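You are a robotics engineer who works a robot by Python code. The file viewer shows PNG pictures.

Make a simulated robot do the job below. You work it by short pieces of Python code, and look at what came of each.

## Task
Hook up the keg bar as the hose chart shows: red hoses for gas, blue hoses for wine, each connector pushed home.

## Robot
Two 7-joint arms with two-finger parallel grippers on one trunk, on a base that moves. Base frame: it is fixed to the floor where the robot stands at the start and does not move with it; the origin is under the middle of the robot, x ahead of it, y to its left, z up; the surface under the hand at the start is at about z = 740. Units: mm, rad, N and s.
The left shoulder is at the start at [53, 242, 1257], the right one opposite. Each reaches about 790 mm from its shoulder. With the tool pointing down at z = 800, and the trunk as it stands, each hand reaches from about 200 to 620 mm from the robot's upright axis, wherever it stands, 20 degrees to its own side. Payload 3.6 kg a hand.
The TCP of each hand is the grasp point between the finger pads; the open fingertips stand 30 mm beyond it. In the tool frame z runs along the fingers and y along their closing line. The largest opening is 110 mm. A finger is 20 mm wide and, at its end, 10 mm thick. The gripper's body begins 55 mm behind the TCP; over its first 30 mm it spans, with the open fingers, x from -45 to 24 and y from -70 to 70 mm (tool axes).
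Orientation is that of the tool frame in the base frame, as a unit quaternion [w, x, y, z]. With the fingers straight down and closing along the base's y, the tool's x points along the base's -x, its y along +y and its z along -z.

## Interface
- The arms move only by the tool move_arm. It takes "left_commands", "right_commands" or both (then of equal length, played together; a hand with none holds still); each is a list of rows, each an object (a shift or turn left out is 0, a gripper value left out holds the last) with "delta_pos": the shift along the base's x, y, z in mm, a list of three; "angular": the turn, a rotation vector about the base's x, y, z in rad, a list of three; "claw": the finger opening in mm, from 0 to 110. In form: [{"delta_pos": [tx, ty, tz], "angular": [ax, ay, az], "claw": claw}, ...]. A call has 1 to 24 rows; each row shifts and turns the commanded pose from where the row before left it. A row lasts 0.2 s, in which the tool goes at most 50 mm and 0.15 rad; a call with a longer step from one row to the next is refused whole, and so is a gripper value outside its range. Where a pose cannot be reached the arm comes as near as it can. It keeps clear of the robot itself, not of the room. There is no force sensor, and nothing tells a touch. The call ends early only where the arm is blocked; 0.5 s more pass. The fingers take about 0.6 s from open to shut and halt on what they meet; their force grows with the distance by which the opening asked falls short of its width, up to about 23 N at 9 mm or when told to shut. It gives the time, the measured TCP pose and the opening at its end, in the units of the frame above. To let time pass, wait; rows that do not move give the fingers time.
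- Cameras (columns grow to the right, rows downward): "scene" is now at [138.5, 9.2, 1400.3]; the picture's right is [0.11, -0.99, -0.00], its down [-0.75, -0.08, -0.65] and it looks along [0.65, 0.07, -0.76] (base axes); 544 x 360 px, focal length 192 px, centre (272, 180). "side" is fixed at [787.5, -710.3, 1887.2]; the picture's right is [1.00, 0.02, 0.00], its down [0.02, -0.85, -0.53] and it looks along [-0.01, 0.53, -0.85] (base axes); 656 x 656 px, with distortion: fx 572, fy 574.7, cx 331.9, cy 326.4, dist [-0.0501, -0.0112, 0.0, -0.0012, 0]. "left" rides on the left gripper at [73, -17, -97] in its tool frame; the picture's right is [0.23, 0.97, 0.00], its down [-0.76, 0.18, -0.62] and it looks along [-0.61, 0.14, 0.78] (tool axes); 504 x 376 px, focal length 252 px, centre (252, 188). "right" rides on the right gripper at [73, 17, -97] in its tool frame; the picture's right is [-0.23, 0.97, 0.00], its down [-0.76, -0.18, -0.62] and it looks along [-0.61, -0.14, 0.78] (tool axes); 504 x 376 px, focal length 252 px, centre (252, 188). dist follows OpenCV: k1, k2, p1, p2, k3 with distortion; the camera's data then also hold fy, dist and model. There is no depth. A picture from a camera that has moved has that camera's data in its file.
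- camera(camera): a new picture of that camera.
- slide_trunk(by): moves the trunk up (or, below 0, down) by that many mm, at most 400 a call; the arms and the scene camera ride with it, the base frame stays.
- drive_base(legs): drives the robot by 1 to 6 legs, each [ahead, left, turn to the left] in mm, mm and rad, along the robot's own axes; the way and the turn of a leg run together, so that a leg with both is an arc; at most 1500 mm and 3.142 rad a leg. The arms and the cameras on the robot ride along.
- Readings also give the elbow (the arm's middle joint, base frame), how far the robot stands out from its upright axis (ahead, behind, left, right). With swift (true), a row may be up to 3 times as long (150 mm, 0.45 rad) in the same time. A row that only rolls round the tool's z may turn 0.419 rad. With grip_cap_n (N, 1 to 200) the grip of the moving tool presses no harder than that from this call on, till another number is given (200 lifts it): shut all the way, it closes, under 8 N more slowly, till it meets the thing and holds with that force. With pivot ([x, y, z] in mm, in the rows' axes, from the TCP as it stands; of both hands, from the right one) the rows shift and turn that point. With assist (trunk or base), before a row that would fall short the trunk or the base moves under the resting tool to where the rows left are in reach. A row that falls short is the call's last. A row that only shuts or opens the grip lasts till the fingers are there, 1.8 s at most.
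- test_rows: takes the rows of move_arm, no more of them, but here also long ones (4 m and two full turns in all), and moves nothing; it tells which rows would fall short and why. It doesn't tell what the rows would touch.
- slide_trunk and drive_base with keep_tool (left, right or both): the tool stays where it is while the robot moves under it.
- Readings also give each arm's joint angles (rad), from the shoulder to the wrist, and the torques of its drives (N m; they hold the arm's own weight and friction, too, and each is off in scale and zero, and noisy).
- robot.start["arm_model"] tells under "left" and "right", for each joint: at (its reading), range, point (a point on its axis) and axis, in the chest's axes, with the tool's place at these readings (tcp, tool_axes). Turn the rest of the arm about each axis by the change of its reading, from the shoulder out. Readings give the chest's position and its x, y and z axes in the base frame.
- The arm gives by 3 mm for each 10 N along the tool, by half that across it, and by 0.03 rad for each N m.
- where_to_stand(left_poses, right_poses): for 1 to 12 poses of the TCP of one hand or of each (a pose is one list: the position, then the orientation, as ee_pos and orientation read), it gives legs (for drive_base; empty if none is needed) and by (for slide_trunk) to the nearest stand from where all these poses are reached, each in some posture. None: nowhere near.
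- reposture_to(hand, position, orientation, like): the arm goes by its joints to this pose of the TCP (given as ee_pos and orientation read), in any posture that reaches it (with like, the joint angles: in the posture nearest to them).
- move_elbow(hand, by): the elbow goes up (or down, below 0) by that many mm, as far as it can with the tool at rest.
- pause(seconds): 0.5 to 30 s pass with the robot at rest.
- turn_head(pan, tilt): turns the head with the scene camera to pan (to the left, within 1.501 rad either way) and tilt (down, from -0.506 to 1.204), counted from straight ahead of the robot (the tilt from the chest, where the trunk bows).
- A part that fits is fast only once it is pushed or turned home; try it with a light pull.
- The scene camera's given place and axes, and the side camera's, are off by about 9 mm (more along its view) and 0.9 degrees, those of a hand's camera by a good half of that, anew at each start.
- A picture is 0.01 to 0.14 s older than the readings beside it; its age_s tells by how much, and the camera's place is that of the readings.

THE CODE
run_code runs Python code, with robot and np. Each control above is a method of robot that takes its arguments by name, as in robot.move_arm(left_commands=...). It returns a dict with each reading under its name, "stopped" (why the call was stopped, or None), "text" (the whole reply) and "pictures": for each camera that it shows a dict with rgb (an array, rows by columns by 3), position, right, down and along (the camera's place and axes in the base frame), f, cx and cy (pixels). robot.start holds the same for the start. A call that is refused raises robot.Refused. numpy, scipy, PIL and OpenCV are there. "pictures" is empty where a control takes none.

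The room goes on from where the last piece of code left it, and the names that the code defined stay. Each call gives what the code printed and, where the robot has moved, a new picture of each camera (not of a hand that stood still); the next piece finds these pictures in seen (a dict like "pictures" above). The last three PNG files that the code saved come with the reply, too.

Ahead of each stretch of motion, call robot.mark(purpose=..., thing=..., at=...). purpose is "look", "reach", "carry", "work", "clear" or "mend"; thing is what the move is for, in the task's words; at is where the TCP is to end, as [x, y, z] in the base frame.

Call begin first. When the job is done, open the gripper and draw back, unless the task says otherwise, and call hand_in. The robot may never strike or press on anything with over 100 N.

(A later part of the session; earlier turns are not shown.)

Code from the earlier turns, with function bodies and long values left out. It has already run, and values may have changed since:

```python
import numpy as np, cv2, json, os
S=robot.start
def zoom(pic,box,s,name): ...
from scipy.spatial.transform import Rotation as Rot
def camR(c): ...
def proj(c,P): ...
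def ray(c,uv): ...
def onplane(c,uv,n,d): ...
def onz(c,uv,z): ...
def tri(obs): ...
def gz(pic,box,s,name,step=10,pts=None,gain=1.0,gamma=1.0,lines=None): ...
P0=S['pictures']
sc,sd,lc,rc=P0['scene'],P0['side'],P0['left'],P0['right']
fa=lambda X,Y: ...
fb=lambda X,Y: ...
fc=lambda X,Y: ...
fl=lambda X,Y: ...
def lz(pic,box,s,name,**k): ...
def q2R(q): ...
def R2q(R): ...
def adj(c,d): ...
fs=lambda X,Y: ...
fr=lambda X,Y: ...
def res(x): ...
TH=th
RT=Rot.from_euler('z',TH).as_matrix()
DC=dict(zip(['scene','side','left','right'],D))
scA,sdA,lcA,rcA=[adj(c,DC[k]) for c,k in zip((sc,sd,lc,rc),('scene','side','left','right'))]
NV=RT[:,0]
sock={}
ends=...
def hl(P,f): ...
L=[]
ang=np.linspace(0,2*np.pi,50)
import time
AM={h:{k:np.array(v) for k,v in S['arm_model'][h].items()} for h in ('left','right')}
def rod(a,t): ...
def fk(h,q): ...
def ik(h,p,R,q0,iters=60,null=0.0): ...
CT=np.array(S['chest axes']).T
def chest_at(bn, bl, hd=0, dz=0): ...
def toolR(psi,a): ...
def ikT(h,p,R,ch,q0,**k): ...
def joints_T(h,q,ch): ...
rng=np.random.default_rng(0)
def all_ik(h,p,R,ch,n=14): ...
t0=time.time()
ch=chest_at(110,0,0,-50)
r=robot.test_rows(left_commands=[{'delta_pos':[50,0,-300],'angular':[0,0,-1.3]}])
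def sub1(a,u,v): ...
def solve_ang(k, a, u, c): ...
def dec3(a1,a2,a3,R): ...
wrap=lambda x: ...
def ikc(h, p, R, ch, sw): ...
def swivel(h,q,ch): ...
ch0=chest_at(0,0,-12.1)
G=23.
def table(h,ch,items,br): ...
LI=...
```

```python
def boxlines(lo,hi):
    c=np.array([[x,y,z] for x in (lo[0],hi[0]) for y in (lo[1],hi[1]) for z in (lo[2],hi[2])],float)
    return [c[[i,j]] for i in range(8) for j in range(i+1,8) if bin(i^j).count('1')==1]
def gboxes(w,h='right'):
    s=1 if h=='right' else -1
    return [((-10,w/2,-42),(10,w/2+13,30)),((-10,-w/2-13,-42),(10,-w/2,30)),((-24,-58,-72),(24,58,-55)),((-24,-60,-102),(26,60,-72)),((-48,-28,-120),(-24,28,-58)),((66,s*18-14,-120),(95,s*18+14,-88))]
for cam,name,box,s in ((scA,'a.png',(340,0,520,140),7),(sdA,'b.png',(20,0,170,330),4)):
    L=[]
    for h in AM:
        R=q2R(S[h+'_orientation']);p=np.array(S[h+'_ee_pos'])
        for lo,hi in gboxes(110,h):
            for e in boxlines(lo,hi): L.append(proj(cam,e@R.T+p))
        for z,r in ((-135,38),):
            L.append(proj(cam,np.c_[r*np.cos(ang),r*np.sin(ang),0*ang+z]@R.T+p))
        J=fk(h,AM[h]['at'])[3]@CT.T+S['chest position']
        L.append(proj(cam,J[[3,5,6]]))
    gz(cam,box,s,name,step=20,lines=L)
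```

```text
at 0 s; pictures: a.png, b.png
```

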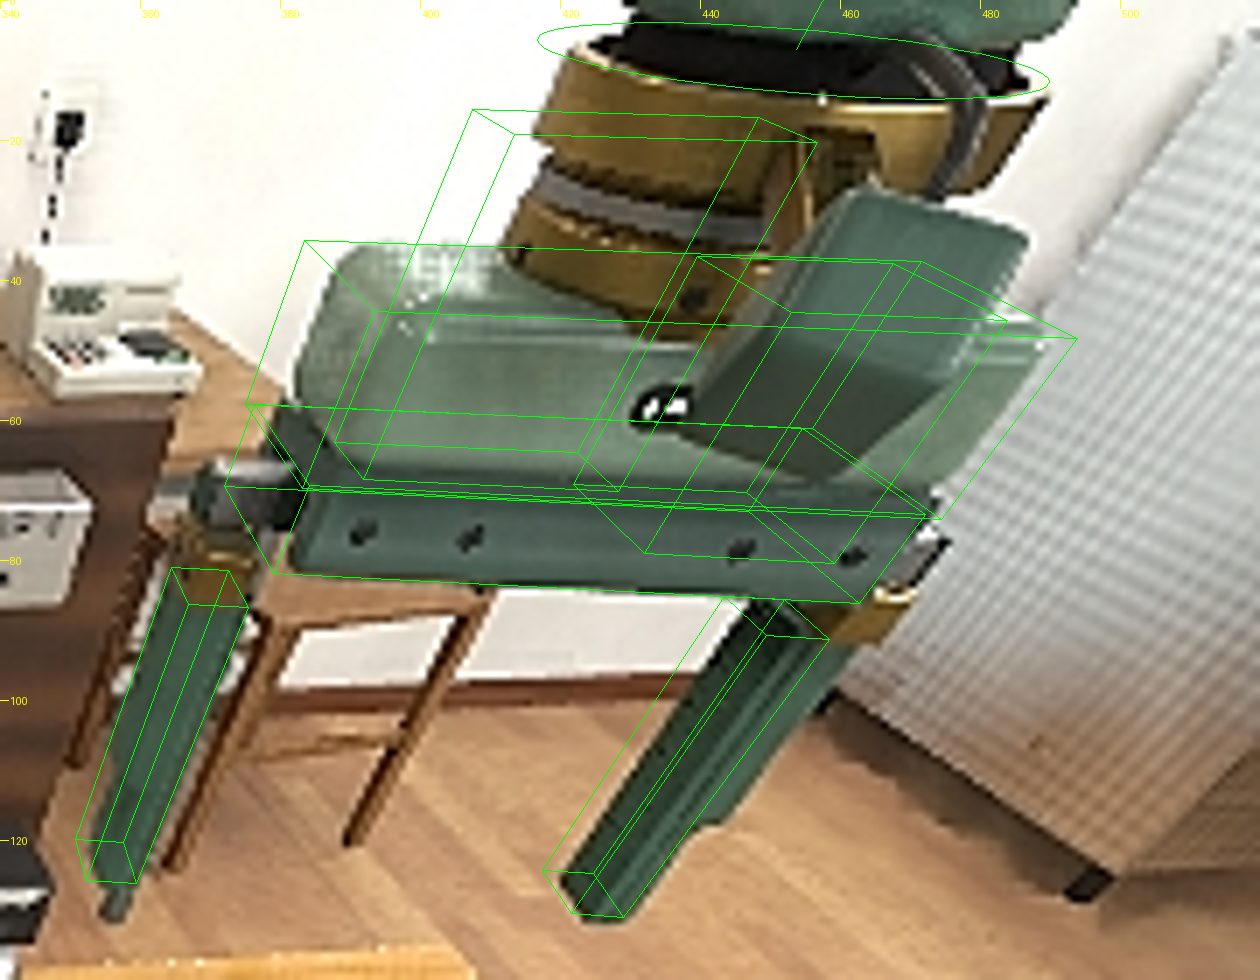

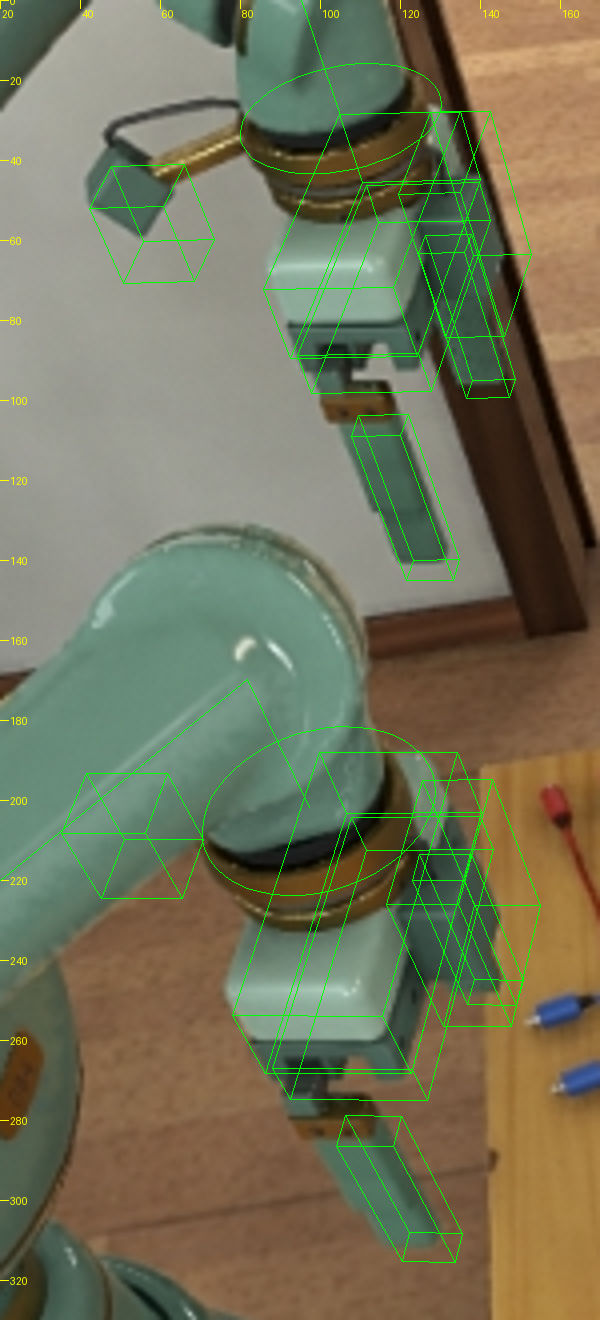

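```python
ZT=742.1; RP=7.8
KL=[137.5,-10.7,-160.2,-310.3]
SOCK={'T1':[779,140,1118.5],'T2':[779,-10.7,1118.5],'T3':[779,-161.3,1118.5],'T4':[779,-312.6,1118.5],'IN':[779,75,1038],'A':[779,5,1038],'B':[779,-55,1038],'C':[779,-116,1038],'D':[779,-176.5,1038],'OUT':[755,288.7,1032]}
for i,l in enumerate(KL): SOCK['G%d'%(i+1)]=[719,l+24,961];SOCK['W%d'%(i+1)]=[719,l-24,961]
SOCK={k:np.array(v,float) for k,v in SOCK.items()}
def sbox(P,lo,hi):
    c=(np.array(lo)+hi)/2;h=(np.array(hi)-lo)/2;q=np.abs(P-c)-h
    return np.linalg.norm(np.maximum(q,0),axis=1)+np.minimum(q.max(1),0)
def scyl(P,n,l,r,z1):
    a=np.hypot(P[:,0]-n,P[:,1]-l)-r;b=P[:,2]-z1
    return np.hypot(np.maximum(a,0),np.maximum(b,0))+np.minimum(np.maximum(a,b),0)
PLUGGED=[]
def room(P):
    d={'table':sbox(P,[318,-851,700],[957,413,ZT]),'panel':sbox(P,[819,-396,740],[840,380,1171]),'man':sbox(P,[779,-206,1027],[820,105,1071]),'reg':sbox(P,[755,258,1015],[805,318,1125]),'cyl':scyl(P,779,288,40,1015)}
    for i,l in enumerate(KL):
        d['keg%d'%(i+1)]=np.minimum(scyl(P,755,l,61,935),sbox(P,[719,l-48,940],[780,l+48,989]))
        t=SOCK['T%d'%(i+1)][1];d['tap%d'%(i+1)]=sbox(P,[779,t-35,1108],[820,t+35,1153])
    u=np.array([487-333,0,1006.5-742]);L=np.linalg.norm(u);u/=L
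    Q=np.c_[(P-[333,0,742])@u,P[:,1],(P-[333,0,742])@np.array([u[2],0,-u[0]])]
    d['chart']=np.minimum(sbox(Q,[0,-634,-2],[L,-210,4]),sbox(P,[333,-634,740],[520,-210,748]))
    for k in PLUGGED:
        s=SOCK[k];d['plug'+k]=sbox(P,s-[40,8,8],s+[0,8,8])
    return d
def bpts(lo,hi,st=12):
    g=[np.linspace(a,b,max(2,int((b-a)/st)+1)) for a,b in zip(lo,hi)]
    return np.array(np.meshgrid(*g)).reshape(3,-1).T
GP=np.vstack([bpts((-24,-59,-72),(24,59,-55)),bpts((-24,-60,-102),(25,60,-72)),bpts((-46,-28,-112),(-24,28,-60)),bpts((-12,-35,-55),(12,35,-10))])
CP={h:bpts((68,s*20-15,-130),(102,s*20+15,-92)) for h,s in (('right',1),('left',-1))}
def clearance(h,tcp,R,J=None):
    parts={'grip':(GP@R.T+tcp,0),'cam':(CP[h]@R.T+tcp,0),'wrist':(tcp+np.outer([-135,-160,-190],R[:,2]),44)}
    if J is not None:
        parts['fore']=(np.linspace(J[3],J[5],10),45);parts['upper']=(np.linspace(J[1],J[3],10),55)
    out=[]
    for pn,(P,r) in parts.items():
        d=room(P);k=min(d,key=lambda k:d[k].min());out.append((round(d[k].min()-r),pn+'-'+k))
    return sorted(out)
FL=np.diag([-1.,-1,1])
toolB=lambda psi,a:toolR(psi,a)@FL
def table(h,ch,items,br,sws=(45,60,75)):
    for nm,p,psi,a in items:
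        R=toolB(psi,a);tcp=np.array(p,float)-G*R[:,2];s='';J=None
        for sw in sws:
            o=[x for x in ikc(h,tcp,R,ch,sw) if np.sign(x[0][5])==br]
            s+=' | '+(('%5.2f %5.2f %5.2f m%5.2f'%(*o[0][0][4:],o[0][1])) if o else ' '*24)
            if o: J=joints_T(h,o[0][0],ch)
        W=tcp-190*R[:,2];print('%-4s d%3.0f'%(nm,np.linalg.norm(W-ch[0]-ch[1]@AM[h]['point'][1])),s,clearance(h,tcp,R,J)[:2])
sk=lambda k,a=50:(k,SOCK[k]-[13,0,0],0,a)
RI=[('B3a',[515,-85,750],-91,50),sk('W3'),('R4b',[705,-469,750],-173,55),sk('G3',55),('R4a2',[650,-420,750],-80,50),sk('D'),('R5a',[612,-581,750],174,50),('R5b',[609,-626,750],179,50),sk('G4'),sk('C'),('B4a',[729,-538,750],93,50),('B4b',[695,-549,750],91,50),sk('W4'),sk('T4')]
MI=[('R2a',[681,278,750],74,60),('R2b',[628,298,750],80,50),sk('OUT',60),('R3b',[634,50,750],-73,50),sk('G2'),sk('A'),('B2a',[367,168,750],-168,50),('B1a',[529,354,750],101,50),('R1a',[412,367,750],102,50),sk('G1'),sk('IN'),sk('T1'),sk('T4')]
for br in (1,-1):
    print('R',br);table('right',chest_at(120,-290,45,-50),RI,br)
    print('M',br);table('right',chest_at(120,50,45,-50),MI,br)
```

```text
R 1
B3a  d590  | -1.60  1.87  2.50 m 0.06 | -1.90  1.97  2.48 m 0.27 | -2.21  2.09  2.43 m 0.31 [(8, 'upper-chart'), (18, 'fore-chart')]
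W3   d349  | -2.54  1.38  1.97 m 0.06 | -2.71  1.63  1.73 m 0.09 | -2.91  1.87  1.47 m-0.05 [(26, 'grip-keg3'), (69, 'cam-tap3')]
R4b  d573  | -1.41  1.66  2.82 m 0.18 | -1.71  1.78  2.82 m 0.18 | -2.02  1.93  2.78 m 0.22 [(13, 'fore-panel'), (14, 'wrist-panel')]
G3   d391  | -2.31  1.29  1.87 m 0.01 | -2.51  1.54  1.67 m 0.04 | -2.73  1.79  1.45 m 0.13 [(23, 'grip-keg3'), (55, 'cam-tap3')]
R4a2 d440  | -2.31  1.53  2.74 m 0.08 | -2.57  1.79  2.56 m 0.30 | -2.86  2.03  2.33 m 0.01 [(1, 'grip-keg4'), (18, 'wrist-keg4')]
D    d389  | -2.27  1.26  1.67 m 0.09 | -2.47  1.52  1.48 m 0.26 | -2.69  1.78  1.26 m 0.02 [(25, 'grip-man'), (35, 'cam-tap3')]
R5a  d540  | -1.47  1.60  2.91 m 0.09 | -1.78  1.77  2.90 m 0.10 | -2.09  1.97  2.84 m 0.16 [(25, 'grip-table'), (26, 'upper-chart')]
R5b  d549  | -1.59  1.66  2.75 m 0.25 | -1.89  1.83  2.72 m 0.28 | -2.22  2.02  2.64 m 0.36 [(23, 'upper-chart'), (25, 'grip-table')]
G4   d289  | -2.76  1.36  1.98 m 0.10 | -2.86  1.57  1.71 m 0.00 | -3.00  1.79  1.43 m-0.14 [(26, 'grip-keg4'), (69, 'cam-tap4')]
C    d430  | -2.20  1.30  1.61 m 0.03 | -2.43  1.55  1.45 m 0.11 | -2.67  1.80  1.25 m 0.19 [(25, 'grip-man'), (35, 'cam-tap3')]
B4a  d561  | -0.59  1.18 -2.56 m 0.44 | -0.91  1.24 -2.45 m 0.55 | -1.22  1.34 -2.38 m 0.63 [(19, 'upper-chart'), (24, 'fore-chart')]
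B4b  d539  | -0.59  1.06 -2.52 m 0.35 | -0.93  1.14 -2.38 m 0.38 | -1.25  1.26 -2.30 m 0.46 [(21, 'fore-chart'), (25, 'grip-table')]
W4   d269  | -2.86  1.31  1.96 m 0.00 | -2.92  1.51  1.67 m-0.06 | -3.03  1.70  1.38 m-0.17 [(26, 'grip-keg4'), (69, 'cam-tap4')]
T4   d329  | -2.11  1.10  1.44 m 0.20 | -2.27  1.38  1.27 m 0.33 | -2.46  1.67  1.07 m 0.33 [(25, 'grip-tap4'), (100, 'wrist-tap4')]
M 1
R2a  d496  | -2.36  0.23  1.05 m 0.10 | -2.22  0.40  0.62 m 0.39 | -2.26  0.57  0.35 m 0.60 [(-2, 'grip-keg1'), (4, 'fore-keg1')]
R2b  d472  |  2.79  0.36  2.02 m 0.07 | -3.06  0.35  1.39 m-0.20 | -2.74  0.42  0.82 m 0.12 [(25, 'grip-table'), (43, 'fore-keg1')]
OUT  d483  | -1.89  1.29  1.40 m 0.13 | -2.16  1.52  1.31 m 0.39 | -2.44  1.76  1.17 m 0.43 [(19, 'grip-reg'), (42, 'cam-reg')]
R3b  d476  | -2.08  1.54  2.72 m 0.07 | -2.36  1.78  2.59 m 0.34 | -2.67  2.03  2.40 m 0.19 [(20, 'grip-keg1'), (46, 'wrist-keg1')]
G2   d272  | -2.84  1.32  1.96 m 0.02 | -2.91  1.52  1.68 m-0.05 | -3.03  1.72  1.39 m-0.17 [(26, 'grip-keg2'), (69, 'cam-tap2')]
A    d313  | -2.44  1.07  1.68 m 0.27 | -2.54  1.32  1.44 m 0.27 | -2.68  1.57  1.20 m 0.19 [(25, 'grip-man'), (35, 'cam-tap2')]
B2a  d441  | -0.72  0.65 -2.30 m 0.01 | -1.14  0.82 -2.09 m 0.24 | -1.47  1.03 -2.01 m 0.50 [(25, 'grip-table'), (85, 'wrist-table')]
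B1a  d479  |  2.56  0.22  2.19 m 0.05 | -2.85  0.20  1.13 m 0.01 | -2.39  0.32  0.40 m 0.47 [(25, 'grip-table'), (82, 'fore-keg1')]
R1a  d447  |                          |  3.05  0.54  1.53 m-0.18 | -3.03  0.58  1.09 m-0.17 [(25, 'grip-table'), (85, 'wrist-table')]
G1   d353  | -2.53  1.38  1.97 m 0.04 | -2.70  1.63  1.73 m 0.08 | -2.91  1.87  1.48 m-0.05 [(26, 'grip-keg1'), (69, 'cam-tap1')]
IN   d340  | -2.37  1.18  1.70 m 0.24 | -2.52  1.43  1.48 m 0.35 | -2.70  1.69  1.25 m 0.17 [(25, 'grip-man'), (39, 'cam-tap2')]
T1   d382  | -2.08  1.28  1.46 m 0.10 | -2.30  1.56  1.31 m 0.29 | -2.54  1.84  1.11 m 0.31 [(25, 'grip-tap1'), (100, 'wrist-tap1')]
T4   d384  | -1.25  0.42  0.19 m 0.01 | -1.58  0.67  0.26 m 0.07 | -1.81  0.94  0.22 m 0.13 [(25, 'grip-tap4'), (100, 'wrist-tap4')]
R -1
B3a  d590  |  2.74 -1.87  0.55 m 0.06 |  2.54 -1.97  0.64 m 0.27 |  2.36 -2.09  0.72 m 0.31 [(8, 'upper-chart'), (18, 'fore-chart')]
W3   d349  |  1.39 -1.38 -0.39 m 0.06 |  1.41 -1.63 -0.43 m 0.09 |  1.42 -1.87 -0.48 m 0.41 [(26, 'grip-keg3'), (69, 'cam-tap3')]
R4b  d573  |  2.73 -1.66  0.68 m 0.13 |  2.54 -1.78  0.79 m 0.32 |  2.37 -1.93  0.89 m 0.49 [(13, 'fore-panel'), (14, 'wrist-panel')]
G3   d391  |  1.55 -1.29 -0.56 m 0.01 |  1.54 -1.54 -0.57 m 0.04 |  1.53 -1.79 -0.58 m 0.59 [(23, 'grip-keg3'), (55, 'cam-tap3')]
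R4a2 d440  |  1.73 -1.53  0.50 m 0.08 |  1.69 -1.78  0.53 m 0.46 |  1.65 -2.03  0.55 m 0.81 [(1, 'grip-keg4'), (18, 'wrist-keg4')]
D    d389  |  1.57 -1.26 -0.77 m 0.09 |  1.56 -1.52 -0.77 m 0.26 |  1.55 -1.78 -0.78 m 0.02 [(25, 'grip-man'), (35, 'cam-tap3')]
R5a  d540  |  2.62 -1.60  0.72 m 0.24 |  2.46 -1.77  0.86 m 0.40 |  2.34 -1.97  0.99 m 0.52 [(25, 'grip-table'), (26, 'upper-chart')]
R5b  d549  |  2.56 -1.66  0.61 m 0.31 |  2.40 -1.83  0.74 m 0.46 |  2.27 -2.02  0.85 m 0.59 [(23, 'upper-chart'), (25, 'grip-table')]
G4   d289  |  1.15 -1.36 -0.39 m 0.17 |  1.21 -1.57 -0.50 m 0.17 |  1.25 -1.79 -0.60 m 0.17 [(26, 'grip-keg4'), (69, 'cam-tap4')]
C    d430  |  1.67 -1.30 -0.80 m 0.03 |  1.63 -1.55 -0.78 m 0.11 |  1.59 -1.80 -0.77 m 0.62 [(25, 'grip-man'), (35, 'cam-tap3')]
B4a  d561  | -3.09 -1.18  1.23 m-0.22 |  2.92 -1.24  1.38 m-0.06 |  2.67 -1.34  1.52 m 0.19 [(19, 'upper-chart'), (24, 'fore-chart')]
B4b  d539  |  3.12 -1.06  1.20 m-0.26 |  2.84 -1.14  1.38 m 0.03 |  2.59 -1.26  1.54 m 0.27 [(21, 'fore-chart'), (25, 'grip-table')]
W4   d269  |  1.02 -1.31 -0.45 m 0.10 |  1.10 -1.51 -0.59 m 0.10 |  1.15 -1.70 -0.72 m 0.10 [(26, 'grip-keg4'), (69, 'cam-tap4')]
T4   d329  |  1.63 -1.10 -1.11 m 0.20 |  1.65 -1.38 -1.09 m 0.33 |  1.69 -1.67 -1.06 m 0.33 [(25, 'grip-tap4'), (100, 'wrist-tap4')]
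M -1
R2a  d496  |  0.89 -0.23 -1.97 m 0.10 |  1.12 -0.40 -2.32 m 0.39 |  1.17 -0.57 -2.50 m 0.50 [(-2, 'grip-keg1'), (4, 'fore-keg1')]
R2b  d472  | -0.17 -0.36 -0.94 m 0.07 |  0.25 -0.35 -1.58 m 0.35 |  0.61 -0.42 -2.11 m 0.68 [(25, 'grip-table'), (43, 'fore-keg1')]
OUT  d483  |  1.97 -1.29 -1.01 m 0.13 |  1.87 -1.52 -0.94 m 0.39 |  1.79 -1.76 -0.89 m 0.68 [(19, 'grip-reg'), (42, 'cam-reg')]
R3b  d476  |  1.96 -1.53  0.47 m 0.07 |  1.88 -1.78  0.55 m 0.34 |  1.82 -2.03  0.61 m 0.65 [(20, 'grip-keg1'), (46, 'wrist-keg1')]
G2   d272  |  1.04 -1.32 -0.44 m 0.11 |  1.11 -1.52 -0.58 m 0.11 |  1.17 -1.72 -0.70 m 0.11 [(26, 'grip-keg2'), (69, 'cam-tap2')]
A    d313  |  1.28 -1.07 -0.88 m 0.27 |  1.34 -1.32 -0.96 m 0.27 |  1.39 -1.57 -1.02 m 0.27 [(25, 'grip-man'), (35, 'cam-tap2')]
B2a  d441  |  2.75 -0.65  1.18 m 0.01 |  2.43 -0.82  1.48 m 0.24 |  2.23 -1.03  1.68 m 0.50 [(25, 'grip-table'), (85, 'wrist-table')]
B1a  d479  | -0.47 -0.22 -0.84 m 0.05 |  0.39 -0.20 -1.91 m 0.30 |  0.92 -0.32 -2.58 m 0.43 [(25, 'grip-table'), (82, 'fore-keg1')]
R1a  d447  |                          |  0.18 -0.54 -1.34 m 0.20 |  0.40 -0.58 -1.76 m 0.42 [(25, 'grip-table'), (85, 'wrist-table')]
G1   d353  |  1.40 -1.38 -0.39 m 0.04 |  1.42 -1.63 -0.44 m 0.08 |  1.42 -1.87 -0.48 m 0.43 [(26, 'grip-keg1'), (69, 'cam-tap1')]
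IN   d340  |  1.41 -1.18 -0.80 m 0.24 |  1.45 -1.43 -0.84 m 0.37 |  1.47 -1.69 -0.87 m 0.33 [(25, 'grip-man'), (39, 'cam-tap2')]
T1   d382  |  1.77 -1.28 -0.97 m 0.10 |  1.76 -1.56 -0.91 m 0.29 |  1.76 -1.84 -0.87 m 0.31 [(25, 'grip-tap1'), (100, 'wrist-tap1')]
T4   d384  |  2.11 -0.42 -2.74 m 0.01 |  1.91 -0.67 -2.53 m 0.07 |  1.83 -0.94 -2.42 m 0.13 [(25, 'grip-tap4'), (100, 'wrist-tap4')]
at 0 s; pictures: none, as the robot has not moved
```

```python
LI=[('R2a',[681,278,750],74,62),('R2b',[628,298,750],80,50),sk('OUT',60),('R3b',[634,50,750],-73,50),sk('G2'),sk('A'),('B3a',[515,-85,750],-91,50),sk('W3'),('B2a',[367,168,750],-168,50),('B1a',[529,354,750],101,50),('R1a',[412,367,750],102,50),sk('G1'),sk('T1'),sk('T4')]
for st in ((120,-100,0,-50),(120,-230,-25,-20)):
  for br in (1,-1):
    print('L',st,br);table('left',chest_at(*st),LI,br,sws=(55,70,85))
RI=[('R4b',[705,-469,750],-173,60),sk('G3',60),('R4a2',[630,-420,750],-80,50),sk('D'),('R5b',[609,-626,750],179,55),sk('G4'),('B4a',[729,-538,750],93,60),('B4b',[695,-549,750],91,55),sk('W4'),sk('T2')]
for st in ((130,-260,35,-40),):
  for br in (1,-1):
    print('R',st,br);table('right',chest_at(*st),RI,br,sws=(45,60,75))
```

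```text
)]
OUT  d486  |  1.99 -0.81 -2.41 m 0.25 |  1.85 -1.03 -2.32 m 0.08 |  1.74 -1.25 -2.27 m 0.73 [(19, 'grip-reg'), (42, 'cam-reg')]
R3b  d515  |  2.95 -0.39  1.59 m-0.09 |  2.42 -0.49  1.99 m 0.44 |  2.10 -0.65  2.21 m 0.76 [(20, 'grip-keg1'), (45, 'cam-keg1')]
G2   d424  |  1.21 -1.07 -1.08 m 0.30 |  1.20 -1.27 -1.17 m 0.55 |  1.18 -1.46 -1.27 m 0.74 [(26, 'grip-keg2'), (69, 'cam-tap2')]
A    d476  |  1.52 -1.02 -1.45 m 0.38 |  1.45 -1.23 -1.47 m 0.63 |  1.38 -1.43 -1.50 m 0.83 [(25, 'grip-man'), (35, 'cam-tap2')]
B3a  d461  |  2.68 -0.11  1.71 m 0.18 |  1.89 -0.30  2.43 m 0.43 |  1.70 -0.53  2.55 m 0.45 [(25, 'grip-table'), (85, 'wrist-table')]
W3   d519  |  1.50 -1.21 -1.10 m 0.21 |  1.39 -1.38 -1.12 m 0.28 |  1.28 -1.54 -1.17 m 0.32 [(26, 'grip-keg3'), (69, 'cam-tap3')]
B2a  d444  |  2.34 -1.27  1.16 m 0.25 |  2.23 -1.51  1.32 m 0.61 |  2.17 -1.77  1.46 m 0.69 [(25, 'grip-table'), (85, 'wrist-table')]
B1a  d488  |  1.57 -1.61  0.11 m 0.31 |  1.48 -1.82  0.11 m 0.66 |  1.39 -2.00  0.08 m 0.86 [(25, 'grip-table'), (85, 'wrist-table')]
R1a  d408  |  1.39 -1.73  0.40 m 0.28 |  1.36 -1.94  0.35 m 0.66 |  1.30 -2.13  0.28 m 0.66 [(25, 'grip-table'), (85, 'wrist-table')]
G1   d405  |  1.06 -0.83 -1.35 m 0.09 |  1.11 -1.02 -1.50 m 0.46 |  1.13 -1.22 -1.62 m 0.65 [(26, 'grip-keg1'), (69, 'cam-tap1')]
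T1   d462  |  1.75 -0.91 -1.87 m 0.02 |  1.66 -1.14 -1.83 m 0.13 |  1.59 -1.37 -1.82 m 0.88 [(25, 'grip-tap1'), (100, 'wrist-tap1')]
T4   d647  |                          |                          |                          [(25, 'grip-tap4'), (100, 'wrist-tap4')]
L (120, -230, -25, -20) 1
R2a  d532  | -2.41  1.00  1.75 m 0.45 | -2.60  1.14  1.59 m 0.26 | -2.79  1.27  1.42 m 0.07 [(0, 'grip-keg1'), (5, 'fore-keg1')]
R2b  d506  | -2.82  1.26  2.02 m 0.04 | -3.00  1.38  1.83 m-0.14 |  3.11  1.47  1.63 m-0.25 [(25, 'grip-table'), (47, 'fore-keg1')]
OUT  d488  | -1.26  0.71 -0.27 m 0.61 | -1.59  0.91 -0.23 m 0.69 | -1.86  1.12 -0.26 m 0.72 [(19, 'grip-reg'), (42, 'cam-reg')]
R3b  d506  | -0.61  0.64 -2.10 m 0.90 | -1.04  0.76 -1.89 m 0.99 | -1.39  0.92 -1.80 m 0.90 [(20, 'grip-keg1'), (45, 'cam-keg1')]
G2   d323  | -2.91  0.97  1.56 m-0.04 | -2.89  1.11  1.24 m-0.02 | -2.91  1.27  0.95 m-0.05 [(26, 'grip-keg2'), (69, 'cam-tap2')]
A    d363  | -2.45  0.86  1.31 m 0.41 | -2.51  1.08  1.05 m 0.35 | -2.62  1.30  0.81 m 0.24 [(25, 'grip-man'), (35, 'cam-tap2')]
B3a  d417  | -1.02  0.27 -1.64 m 0.70 | -1.49  0.50 -1.44 m 0.70 | -1.75  0.75 -1.46 m 0.70 [(25, 'grip-table'), (85, 'wrist-table')]
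W3   d353  | -2.78  1.34  1.75 m 0.05 | -2.90  1.53  1.49 m-0.04 | -3.06  1.71  1.22 m-0.20 [(26, 'grip-keg3'), (69, 'cam-tap3')]
B2a  d460  | -1.97  1.52 -3.14 m-0.14 | -2.25  1.78  3.03 m-0.03 | -2.56  2.05  2.85 m 0.15 [(25, 'grip-table'), (85, 'wrist-table')]
B1a  d501  | -2.78  1.36  2.10 m 0.08 | -2.98  1.50  1.90 m-0.11 |  3.11  1.61  1.71 m-0.24 [(25, 'grip-table'), (85, 'wrist-table')]
R1a  d453  | -3.06  1.40  2.11 m-0.19 |  3.08  1.50  1.88 m-0.22 |  2.93  1.58  1.66 m-0.07 [(25, 'grip-table'), (85, 'wrist-table')]
G1   d375  | -2.61  0.52  1.20 m 0.25 | -2.50  0.70  0.81 m 0.36 | -2.50  0.90  0.52 m 0.36 [(26, 'grip-keg1'), (69, 'cam-tap1')]
T1   d402  | -1.77  0.63  0.59 m 0.44 | -1.96  0.88  0.49 m 0.60 | -2.14  1.14  0.35 m 0.63 [(25, 'grip-tap1'), (100, 'wrist-tap1')]
T4   d457  | -2.21  1.38  1.29 m 0.36 | -2.46  1.62  1.13 m 0.41 | -2.72  1.85  0.93 m 0.14 [(25, 'grip-tap4'), (100, 'wrist-tap4')]
L (120, -230, -25, -20) -1
R2a  d532  |  1.26 -1.00 -0.86 m 1.14 |  1.16 -1.14 -0.93 m 1.14 |  1.06 -1.27 -1.01 m 1.14 [(0, 'grip-keg1'), (5, 'fore-keg1')]
R2b  d506  |  1.02 -1.26 -0.42 m 1.17 |  0.93 -1.38 -0.53 m 1.12 |  0.82 -1.47 -0.66 m 0.98 [(25, 'grip-table'), (47, 'fore-keg1')]
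OUT  d488  |  2.24 -0.71 -3.04 m-0.04 |  2.03 -0.91 -2.89 m 0.11 |  1.89 -1.12 -2.80 m 0.21 [(19, 'grip-reg'), (42, 'cam-reg')]
R3b  d506  |  2.86 -0.64  1.37 m 0.00 |  2.49 -0.76  1.64 m 0.37 |  2.24 -0.92  1.83 m 0.63 [(20, 'grip-keg1'), (45, 'cam-keg1')]
G2   d323  |  0.75 -0.97 -1.07 m 0.31 |  0.86 -1.11 -1.29 m 0.31 |  0.94 -1.27 -1.48 m 0.31 [(26, 'grip-keg2'), (69, 'cam-tap2')]
A    d363  |  1.14 -0.86 -1.38 m 0.47 |  1.21 -1.08 -1.51 m 0.47 |  1.25 -1.30 -1.61 m 0.47 [(25, 'grip-man'), (35, 'cam-tap2')]
B3a  d417  |  2.25 -0.27  1.64 m 0.61 |  1.91 -0.50  1.96 m 0.70 |  1.78 -0.75  2.07 m 0.70 [(25, 'grip-table'), (85, 'wrist-table')]
W3   d353  |  1.11 -1.34 -0.64 m 0.05 |  1.13 -1.53 -0.76 m 0.42 |  1.13 -1.71 -0.88 m 0.43 [(26, 'grip-keg3'), (69, 'cam-tap3')]
B2a  d460  |  2.06 -1.52  0.89 m 0.39 |  2.00 -1.78  0.99 m 0.41 |  1.96 -2.05  1.09 m 0.47 [(25, 'grip-table'), (85, 'wrist-table')]
B1a  d501  |  1.13 -1.36 -0.27 m 0.75 |  1.04 -1.50 -0.36 m 0.66 |  0.92 -1.61 -0.48 m 0.67 [(25, 'grip-table'), (85, 'wrist-table')]
R1a  d453  |  0.88 -1.40 -0.23 m 0.12 |  0.81 -1.50 -0.39 m 0.21 |  0.72 -1.58 -0.55 m 0.31 [(25, 'grip-table'), (85, 'wrist-table')]
G1   d375  |  0.79 -0.52 -1.68 m 0.52 |  1.00 -0.70 -1.97 m 0.52 |  1.11 -0.90 -2.15 m 0.44 [(26, 'grip-keg1'), (69, 'cam-tap1')]
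T1   d402  |  1.69 -0.63 -2.23 m 0.44 |  1.65 -0.88 -2.19 m 0.60 |  1.62 -1.14 -2.17 m 0.63 [(25, 'grip-tap1'), (100, 'wrist-tap1')]
T4   d457  |  1.71 -1.38 -1.07 m 0.36 |  1.65 -1.62 -1.05 m 0.63 |  1.59 -1.85 -1.04 m 0.89 [(25, 'grip-tap4'), (100, 'wrist-tap4')]
R (130, -260, 35, -40) 1
R4b  d573  | -1.37  1.55  2.87 m 0.13 | -1.68  1.67  2.87 m 0.13 | -1.98  1.81  2.84 m 0.16 [(16, 'fore-panel'), (17, 'wrist-panel')]
G3   d416  | -2.16  1.18  1.75 m 0.10 | -2.37  1.43  1.59 m 0.34 | -2.59  1.67  1.39 m 0.27 [(20, 'grip-keg3'), (42, 'cam-tap3')]
R4a2 d446  | -2.30  1.52  2.75 m 0.06 | -2.56  1.77  2.58 m 0.30 | -2.85  2.01  2.36 m 0.01 [(21, 'grip-keg4'), (38, 'wrist-keg4')]
D    d405  | -2.27  1.23  1.65 m 0.03 | -2.47  1.48  1.47 m 0.10 | -2.69  1.72  1.25 m 0.17 [(25, 'grip-man'), (35, 'cam-tap3')]
R5b  d548  | -1.55  1.55  2.81 m 0.19 | -1.85  1.72  2.79 m 0.21 | -2.16  1.90  2.72 m 0.28 [(28, 'grip-table'), (31, 'fore-chart')]
G4   d307  | -2.75  1.32  1.97 m 0.11 | -2.85  1.52  1.70 m 0.01 | -3.00  1.73  1.42 m-0.13 [(26, 'grip-keg4'), (69, 'cam-tap4')]
B4a  d552  | -0.69  0.98 -2.32 m 0.69 | -1.04  1.07 -2.20 m 0.80 | -1.36  1.20 -2.14 m 0.86 [(30, 'grip-table'), (36, 'fore-chart')]
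B4b  d541  | -0.63  0.98 -2.41 m 0.60 | -0.98  1.07 -2.27 m 0.73 | -1.31  1.20 -2.20 m 0.81 [(23, 'fore-chart'), (28, 'grip-table')]
W4   d288  | -2.85  1.28  1.95 m 0.01 | -2.92  1.46  1.66 m-0.05 | -3.02  1.65  1.38 m-0.16 [(26, 'grip-keg4'), (69, 'cam-tap4')]
T2   d528  | -1.98  1.43  1.23 m 0.28 | -2.26  1.62  1.13 m 0.52 | -2.56  1.82  1.00 m 0.31 [(25, 'grip-tap2'), (100, 'wrist-tap2')]
R (130, -260, 35, -40) -1
R4b  d573  |  2.68 -1.55  0.64 m 0.18 |  2.48 -1.67  0.74 m 0.39 |  2.30 -1.81  0.84 m 0.56 [(16, 'fore-panel'), (17, 'wrist-panel')]
G3   d416  |  1.62 -1.18 -0.75 m 0.10 |  1.59 -1.43 -0.74 m 0.34 |  1.56 -1.67 -0.74 m 0.63 [(20, 'grip-keg3'), (42, 'cam-tap3')]
R4a2 d446  |  1.73 -1.52  0.50 m 0.06 |  1.68 -1.77  0.53 m 0.37 |  1.63 -2.01  0.55 m 0.75 [(21, 'grip-keg4'), (38, 'wrist-keg4')]
D    d405  |  1.55 -1.23 -0.81 m 0.03 |  1.53 -1.48 -0.82 m 0.10 |  1.51 -1.72 -0.83 m 0.62 [(25, 'grip-man'), (35, 'cam-tap3')]
R5b  d548  |  2.51 -1.55  0.58 m 0.36 |  2.34 -1.72  0.70 m 0.52 |  2.20 -1.90  0.80 m 0.66 [(28, 'grip-table'), (31, 'fore-chart')]
G4   d307  |  1.12 -1.32 -0.43 m 0.18 |  1.18 -1.52 -0.55 m 0.16 |  1.21 -1.73 -0.65 m 0.25 [(26, 'grip-keg4'), (69, 'cam-tap4')]
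B4a  d552  |  2.97 -0.98  1.35 m-0.11 |  2.68 -1.07  1.52 m 0.18 |  2.44 -1.20  1.66 m 0.42 [(30, 'grip-table'), (36, 'fore-chart')]
B4b  d541  |  3.03 -0.98  1.26 m-0.17 |  2.74 -1.07  1.45 m 0.12 |  2.49 -1.20  1.60 m 0.37 [(23, 'fore-chart'), (28, 'grip-table')]
W4   d288  |  1.00 -1.28 -0.49 m 0.17 |  1.07 -1.46 -0.63 m 0.17 |  1.12 -1.65 -0.77 m 0.17 [(26, 'grip-keg4'), (69, 'cam-tap4')]
T2   d528  |  1.98 -1.43 -1.10 m 0.28 |  1.85 -1.62 -1.04 m 0.52 |  1.73 -1.82 -1.00 m 0.66 [(25, 'grip-tap2'), (100, 'wrist-tap2')]
at 0 s; pictures: none, as the robot has not moved
```

```python
from scipy.interpolate import PchipInterpolator, CubicSpline
LAST=dict(S); LOG=[]
def upd(r):
    LAST.update({k:v for k,v in r.items() if k!='pictures'}); LOG.append({k:v for k,v in r.items() if k not in('pictures','text')})
    if r.get('stopped'): print('STOPPED',r['stopped'])
    return r
def pose(h): return RT.T@np.array(LAST[h+'_ee_pos']),RT.T@q2R(LAST[h+'_orientation'])
def chest(): 
    u,_,vt=np.linalg.svd(np.array(LAST['chest axes']).T); return RT.T@np.array(LAST['chest position']),RT.T@u@vt
def base():
    x,y,hd=LAST['robot x, y, heading']; p=RT.T@[x,y,0]; return np.array([p[0],p[1],np.degrees(hd-TH)])
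def leg_to(bn,bl,hd):
    b=base();t=np.radians(hd-b[2]);d=Rot.from_euler('z',-np.radians(b[2])-t/2).apply([bn-b[0],bl-b[1],0])/np.sinc(t/2/np.pi)
    return [float(d[0]),float(d[1]),float(t)]
def mark(purpose,thing,pT): robot.mark(purpose=purpose,thing=thing,at=[float(x) for x in np.round(RT@np.asarray(pT,float),1)])
G=28.
mark('reach','red hose connector',np.array([628,298,750])-G*toolB(80,50)[:,2])
leg=leg_to(135,60,8);print(leg)
r=upd(robot.drive_base(legs=[leg]));print(base())
r=upd(robot.slide_trunk(by=-70));print(r['text'])
print(pose('left')[0],pose('right')[0])
```

```text
[134.69684233116553, 64.42751381734307, 0.349759058870157]
[136.15  60.72   7.61]
time: 3.8
left_ee_pos: [484.9, 349.9, 1212.7]
left_orientation: [0.001, -0.172, 0.985, 0.0]
left_gripper_width: 110.1
left_joint angles: [2.449, 0.524, -1.822, 1.716, 2.859, -1.984, 1.782]
left_joint torques: [14.0, -1.93, 3.98, -3.66, -0.03, 0.19, 0.03]
left_elbow: [264.3, 535.2, 1371.1]
right_ee_pos: [622.0, 82.9, 1149.1]
right_orientation: [-0.001, -0.172, 0.985, 0.0]
right_gripper_width: 110.1
right_joint angles: [2.255, 0.651, -1.805, 1.733, -1.78, 1.962, -2.745]
right_joint torques: [12.36, -0.59, 4.8, -3.71, 0.06, -0.13, -0.28]
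right_elbow: [543.3, -194.9, 1315.9]
trunk travel left (down, up): [-302.0, 462.0]
robot x, y, heading: [120.2, 87.7, 0.342]
stands out: [527.0, 305.0, 442.0, 479.0]
chest position: [168.7, 104.0, 1188.7]
chest axes: [[0.9313, 0.3341, -0.1451], [-0.3377, 0.9413, 0.0001], [0.1366, 0.0489, 0.9894]]
head pan, tilt: [0.108, 0.859]
[ 547.46  240.51 1212.7 ] [ 625.56  -49.29 1149.1 ]
at 4 s; pictures: scene, right, left, side
```

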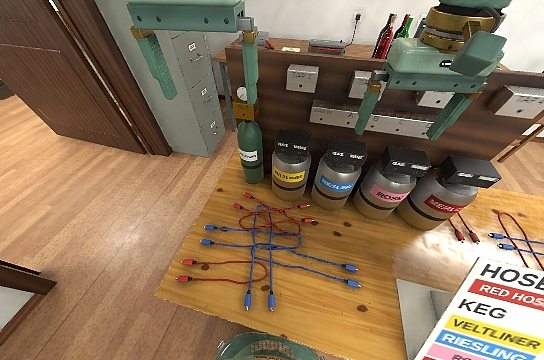

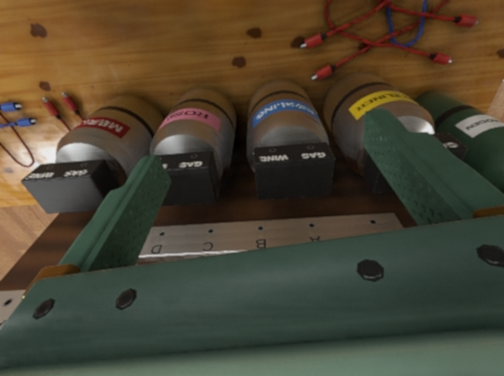

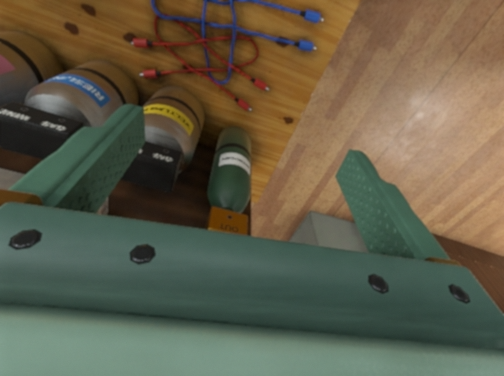

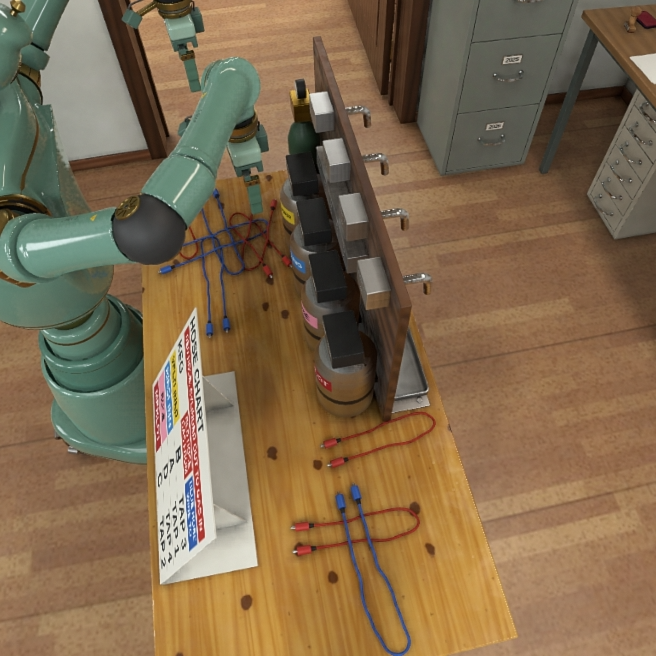

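```python
PICS={'0':dict(P0)}; RD={'0':{k:v for k,v in S.items() if k not in ('pictures','arm_model','text')}}
def keep(name,pics=None):
    PICS[name]=dict(pics if pics is not None else seen); RD[name]={k:v for k,v in LAST.items() if k not in('pictures','arm_model','text')}
keep('1')
gz(seen['scene'],(230,55,544,215),4.5,'a.png',step=20)
gz(seen['right'],(10,130,410,265),3.6,'b.png',step=20,gamma=.7)
lz(seen['right'],(295,0,485,85),7,'c.png')
```

```text
at 4 s; pictures: a.png, b.png, c.png
```

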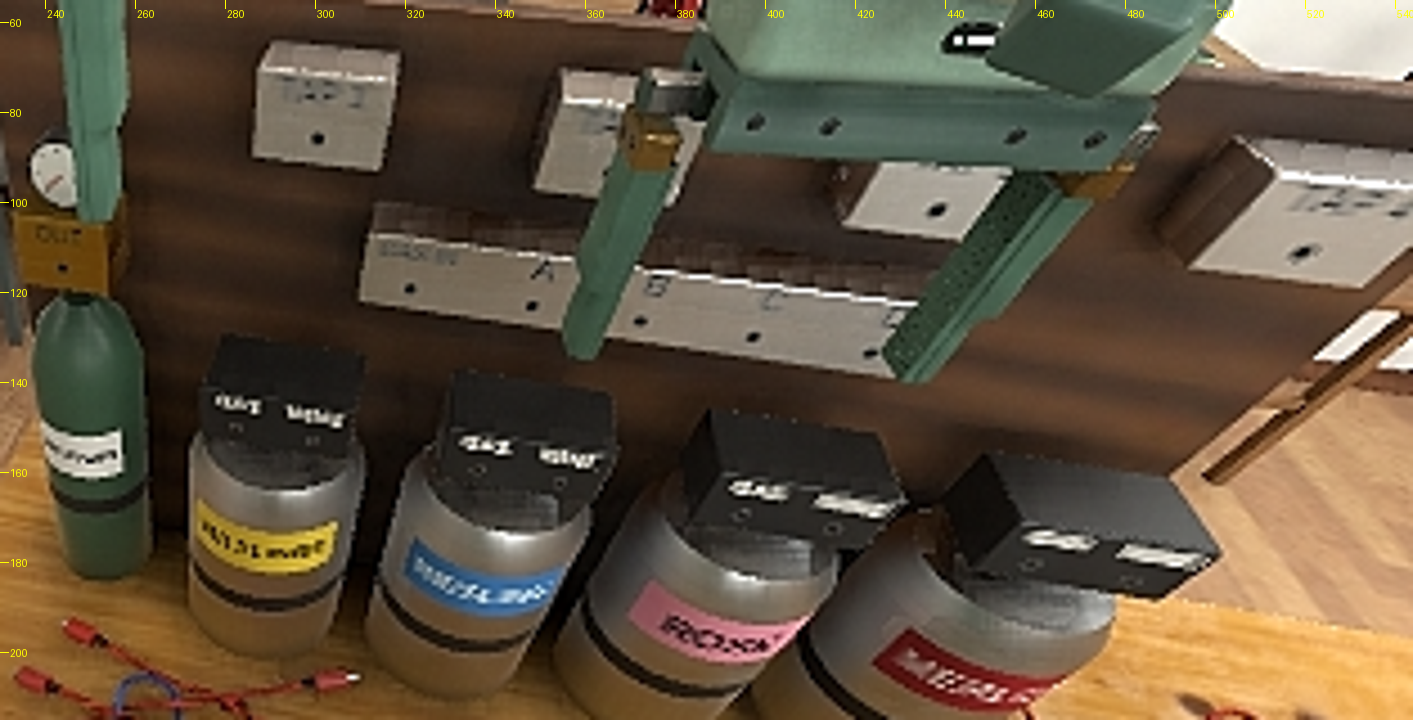

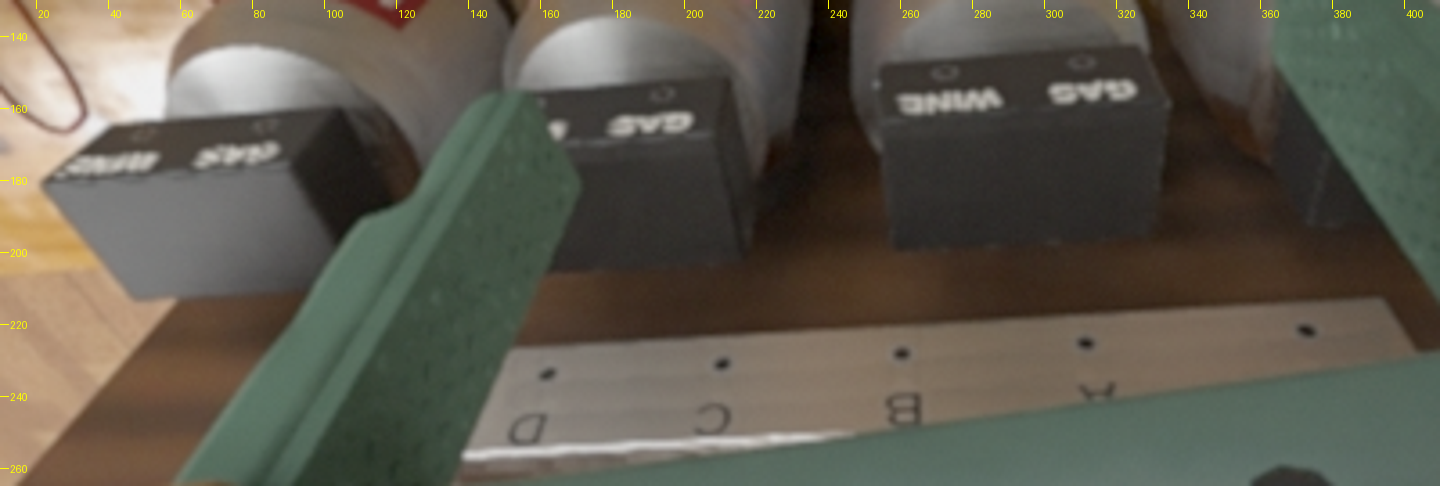

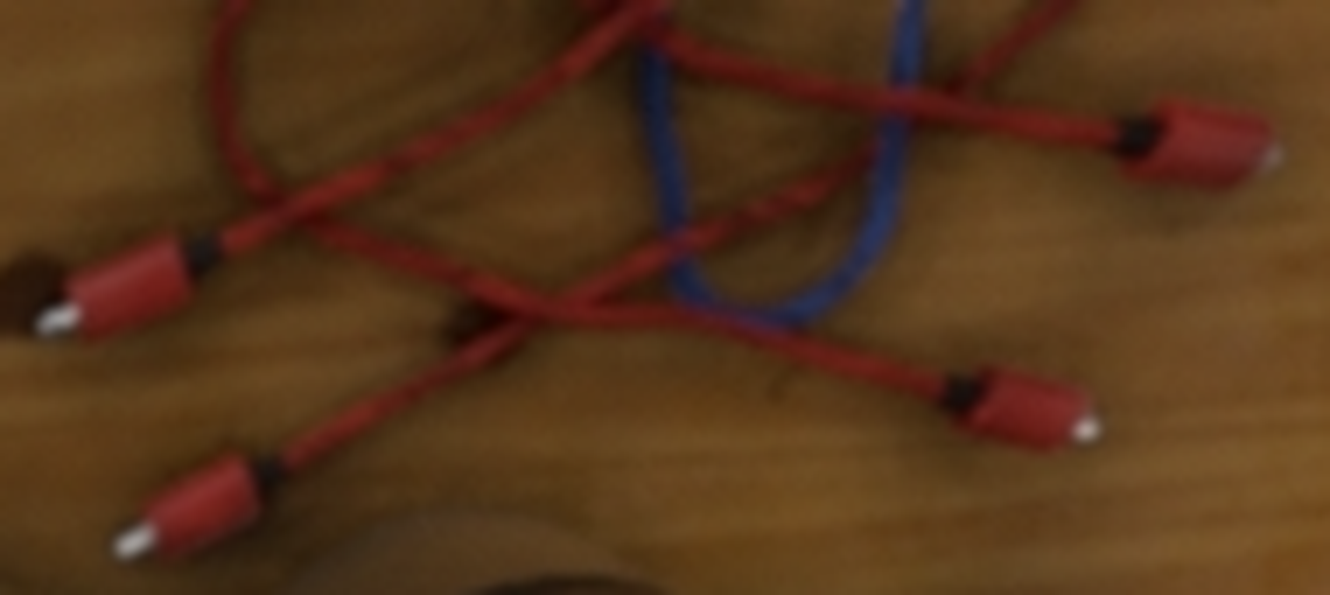

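```python
CMD={h:pose(h) for h in AM}       # commanded TCP pose in the bar's frame
def psia(R):
    y=-R[:,1]; psi=np.arctan2(-y[0],y[1]); d=np.array([np.cos(psi),np.sin(psi),0])
    return np.degrees(psi),np.degrees(np.arctan2(-R[2,2],R[:,2]@d))
def cur(h,near=None):
    p,R=CMD[h];psi,a=psia(R)
    if near is not None: psi=near+(psi-near+180)%360-180
    return p+G*R[:,2],psi,a
def plan(h,wps,psi0=None,v=46,w=.135,n=None,Rend=None,nmin=2):
    """wps: (fingertip point, psi, a); smooth path, returns TCP poses"""
    P,psi,a=cur(h,wps[0][1] if psi0 is None else psi0)
    K=np.array([[*P,psi,a]]+[[*x[0],x[1],x[2]] for x in wps],float)
    r0=Rot.from_matrix(toolB(psi,a).T@CMD[h][1]).as_rotvec()
    r1=np.zeros(3) if Rend is None else Rot.from_matrix(toolB(K[-1,3],K[-1,4]).T@Rend).as_rotvec()
    d=np.maximum(np.linalg.norm(np.diff(K[:,:3],axis=0),axis=1)/v,np.radians(np.linalg.norm(np.diff(K[:,3:],axis=0),axis=1))/w)+1e-3
    t=np.r_[0,np.cumsum(d)];f=PchipInterpolator(t,K)
    def at(u):
        k=f(u);s=u/t[-1];R=toolB(k[3],k[4])@Rot.from_rotvec(r0*(1-s)+r1*s).as_matrix();return k[:3]-G*R[:,2],R
    us=np.linspace(0,t[-1],200);ps=[at(u) for u in us]
    c=np.r_[0,np.cumsum([max(np.linalg.norm(b[0]-a[0])/v,Rot.from_matrix(b[1]@a[1].T).magnitude()/w)+1e-9 for a,b in zip(ps,ps[1:])])]
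    N=n or max(nmin,int(np.ceil(c[-1]+1.6)))
    wt=np.ones(N)
    for i,x in enumerate((.45,.8)):
        if N>2*i+1: wt[i]=min(wt[i],x);wt[-1-i]=min(wt[-1-i],x)
    s=np.cumsum(wt)/wt.sum()*c[-1]
    return [at(u) for u in np.interp(s,c,us)]
def rows_of(h,poses,claw=None):
    p,R=CMD[h];out=[]
    for i,(p2,R2) in enumerate(poses):
        r={'delta_pos':[float(x) for x in RT@(p2-p)],'angular':[float(x) for x in RT@Rot.from_matrix(R2@R.T).as_rotvec()]}
        if claw is not None:
            c=claw[i] if np.ndim(claw) else claw
            if c is not None: r['claw']=float(c)
        out.append(r);p,R=p2,R2
    return out
def arm_now(h): 
    q=np.array(LAST[h+'_joint angles']);ch=chest();return q,joints_T(h,q,ch),swivel(h,q,ch)
def check(h,poses,sw=None,verbose=True):
    ch=chest();q,_,s0=arm_now(h);worst=[];mg=9;bad=0
    for i,(p,R) in enumerate(poses):
        o=[x for x in ikc(h,p,R,ch,sw or s0) if np.sign(x[0][5])==np.sign(q[5])]
        J=joints_T(h,o[0][0],ch) if o else None
        if o: mg=min(mg,o[0][1])
        else: bad+=1
        worst.append((clearance(h,p,R,J)[0],i))
    rows=rows_of(h,poses);txt=''
    if len(rows)>24:
        k=int(np.ceil(len(poses)/24));rows=rows_of(h,poses[::-1][::k][::-1])
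    txt=robot.test_rows(**{h+'_commands':rows})['text']
    if verbose: print(h,len(poses),'rows; clear',min(worst),'margin %.2f'%mg,'noik',bad,'q_end',o[0][0] if o else None,'|',txt)
    return min(worst)[0][0],txt.startswith('every row')
def status(h):
    p,R=pose(h);q,J,sw=arm_now(h)
    print(h,'tip',p+G*R[:,2],'psi,a',np.round(psia(R),1),'lag',p-CMD[h][0],np.degrees(Rot.from_matrix(R@CMD[h][1].T).as_rotvec()),'w',LAST[h+'_gripper_width'],'sw %.0f'%sw,'q',q,clearance(h,p,R,J)[:2])
def run(plans,claws={},**kw):
    N=max(len(v) for v in plans.values());rows={}
    for h,ps in plans.items():
        ps=list(ps)+[ps[-1]]*(N-len(ps));plans[h]=ps;c=claws.get(h)
        if c is not None and np.ndim(c): c=list(c)+[c[-1]]*(N-len(c))
        rows[h]=rows_of(h,ps,c)
    for i in range(0,N,24):
        r=upd(robot.move_arm(**{h+'_commands':v[i:i+24] for h,v in rows.items()},**kw))
        if r.get('stopped'):
            print(r['text'][:600])
            for h in plans: CMD[h]=pose(h)
            return r
        for h in plans: CMD[h]=plans[h][min(i+24,N)-1]
    return r
pl=plan('left',[([575,300,1010],130,66),([622,298,830],80,50)],psi0=188)
print(cur('left',188));check('left',pl)
for p,R in pl: print((p+G*R[:,2]).round(),np.round(psia(R)),(p-190*R[:,2]).round())
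```

```text
(array([ 547.52,  240.51, 1184.7 ]), np.float64(187.71312528229566), np.float64(90.11289422194073))
left 17 rows; clear ((43, 'grip-keg1'), 15) margin -0.00 noik 0 q_end [ 1.64  0.17 -2.1   1.45  1.86 -2.    0.19] | every row is in reach
[ 548.  245. 1176.] [-175.   89.] [ 553.  246. 1394.]
[ 550.  254. 1162.] [179.  86.] [ 564.  254. 1379.]
[ 552.  264. 1142.] [173.  83.] [ 578.  261. 1359.]
[ 555.  274. 1122.] [166.  80.] [ 591.  265. 1337.]
[ 558.  282. 1102.] [159.  77.] [ 603.  265. 1314.]
[ 562.  289. 1081.] [152.  74.] [ 613.  262. 1291.]
[ 566.  295. 1059.] [145.  72.] [ 622.  256. 1266.]
[ 570.  298. 1037.] [138.  69.] [ 628.  246. 1240.]
[ 574.  300. 1014.] [131.  66.] [ 632.  234. 1214.]
[579. 300. 991.] [124.  64.] [ 633.  221. 1187.]
[584. 300. 967.] [117.  62.] [ 632.  208. 1158.]
[590. 300. 942.] [110.  59.] [ 629.  195. 1129.]
[597. 300. 917.] [103.  57.] [ 624.  184. 1099.]
[604. 299. 891.] [96. 55.] [ 618.  174. 1069.]
[612. 299. 864.] [89. 53.] [ 610.  166. 1037.]
[618. 298. 842.] [83. 51.] [ 602.  162. 1012.]
[622. 298. 830.] [80. 50.] [598. 160. 997.]
at 4 s; pictures: scene, side
```

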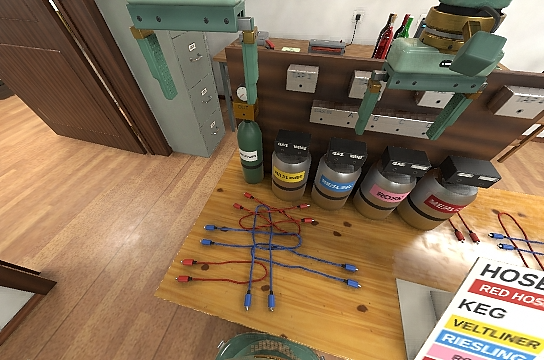

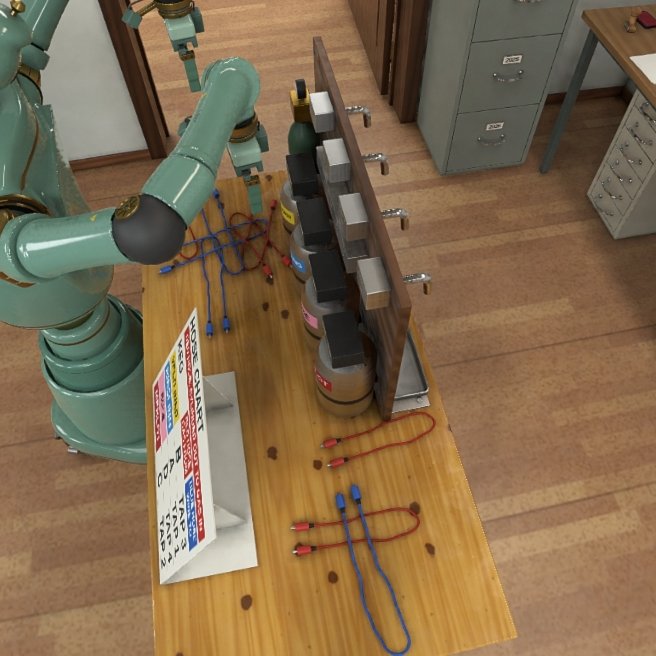

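```python
mark('reach','red hose connector',np.array([628,298,750])-G*toolB(80,50)[:,2])
pl=plan('left',[([583,300,960],117,62)],psi0=188)
r=run({'left':pl},{'left':np.linspace(100,36,len(pl))});keep('2',r['pictures']);status('left');print(r['pictures'].keys())
pl=plan('left',[([622,298,830],80,50)])
r=run({'left':pl});keep('3',r['pictures']);status('left')
gz(PICS['2']['left'],(0,0,504,376),2.5,'a.png',step=50)
gz(PICS['3']['left'],(0,0,504,376),2.5,'b.png',step=50)
```

```text
left tip [583.24 300.21 959.98] psi,a [116.9  62. ] lag [ 0.28  0.23 -0.02] [-0.07  0.13 -0.08] w 35.4 sw 79 q [ 1.8   0.38 -1.8   1.56  2.52 -2.38  0.83] [(76, 'grip-cyl'), (92, 'wrist-reg')]
dict_keys([])
left tip [622.16 297.56 831.31] psi,a [80.1 50.1] lag [ 0.22 -0.4   1.35] [-0.12  0.09  0.08] w 35.4 sw 92 q [ 1.39  0.26 -1.73  1.46  1.8  -2.41  0.3 ] [(43, 'grip-keg1'), (58, 'wrist-keg1')]
Traceback (most recent call last):
  File "code15", line 7, in <module>
    gz(PICS['2']['left'],(0,0,504,376),2.5,'a.png',step=50)
       ~~~~~~~~~^^^^^^^^
KeyError: 'left'
at 9 s; pictures: scene, left, side
```

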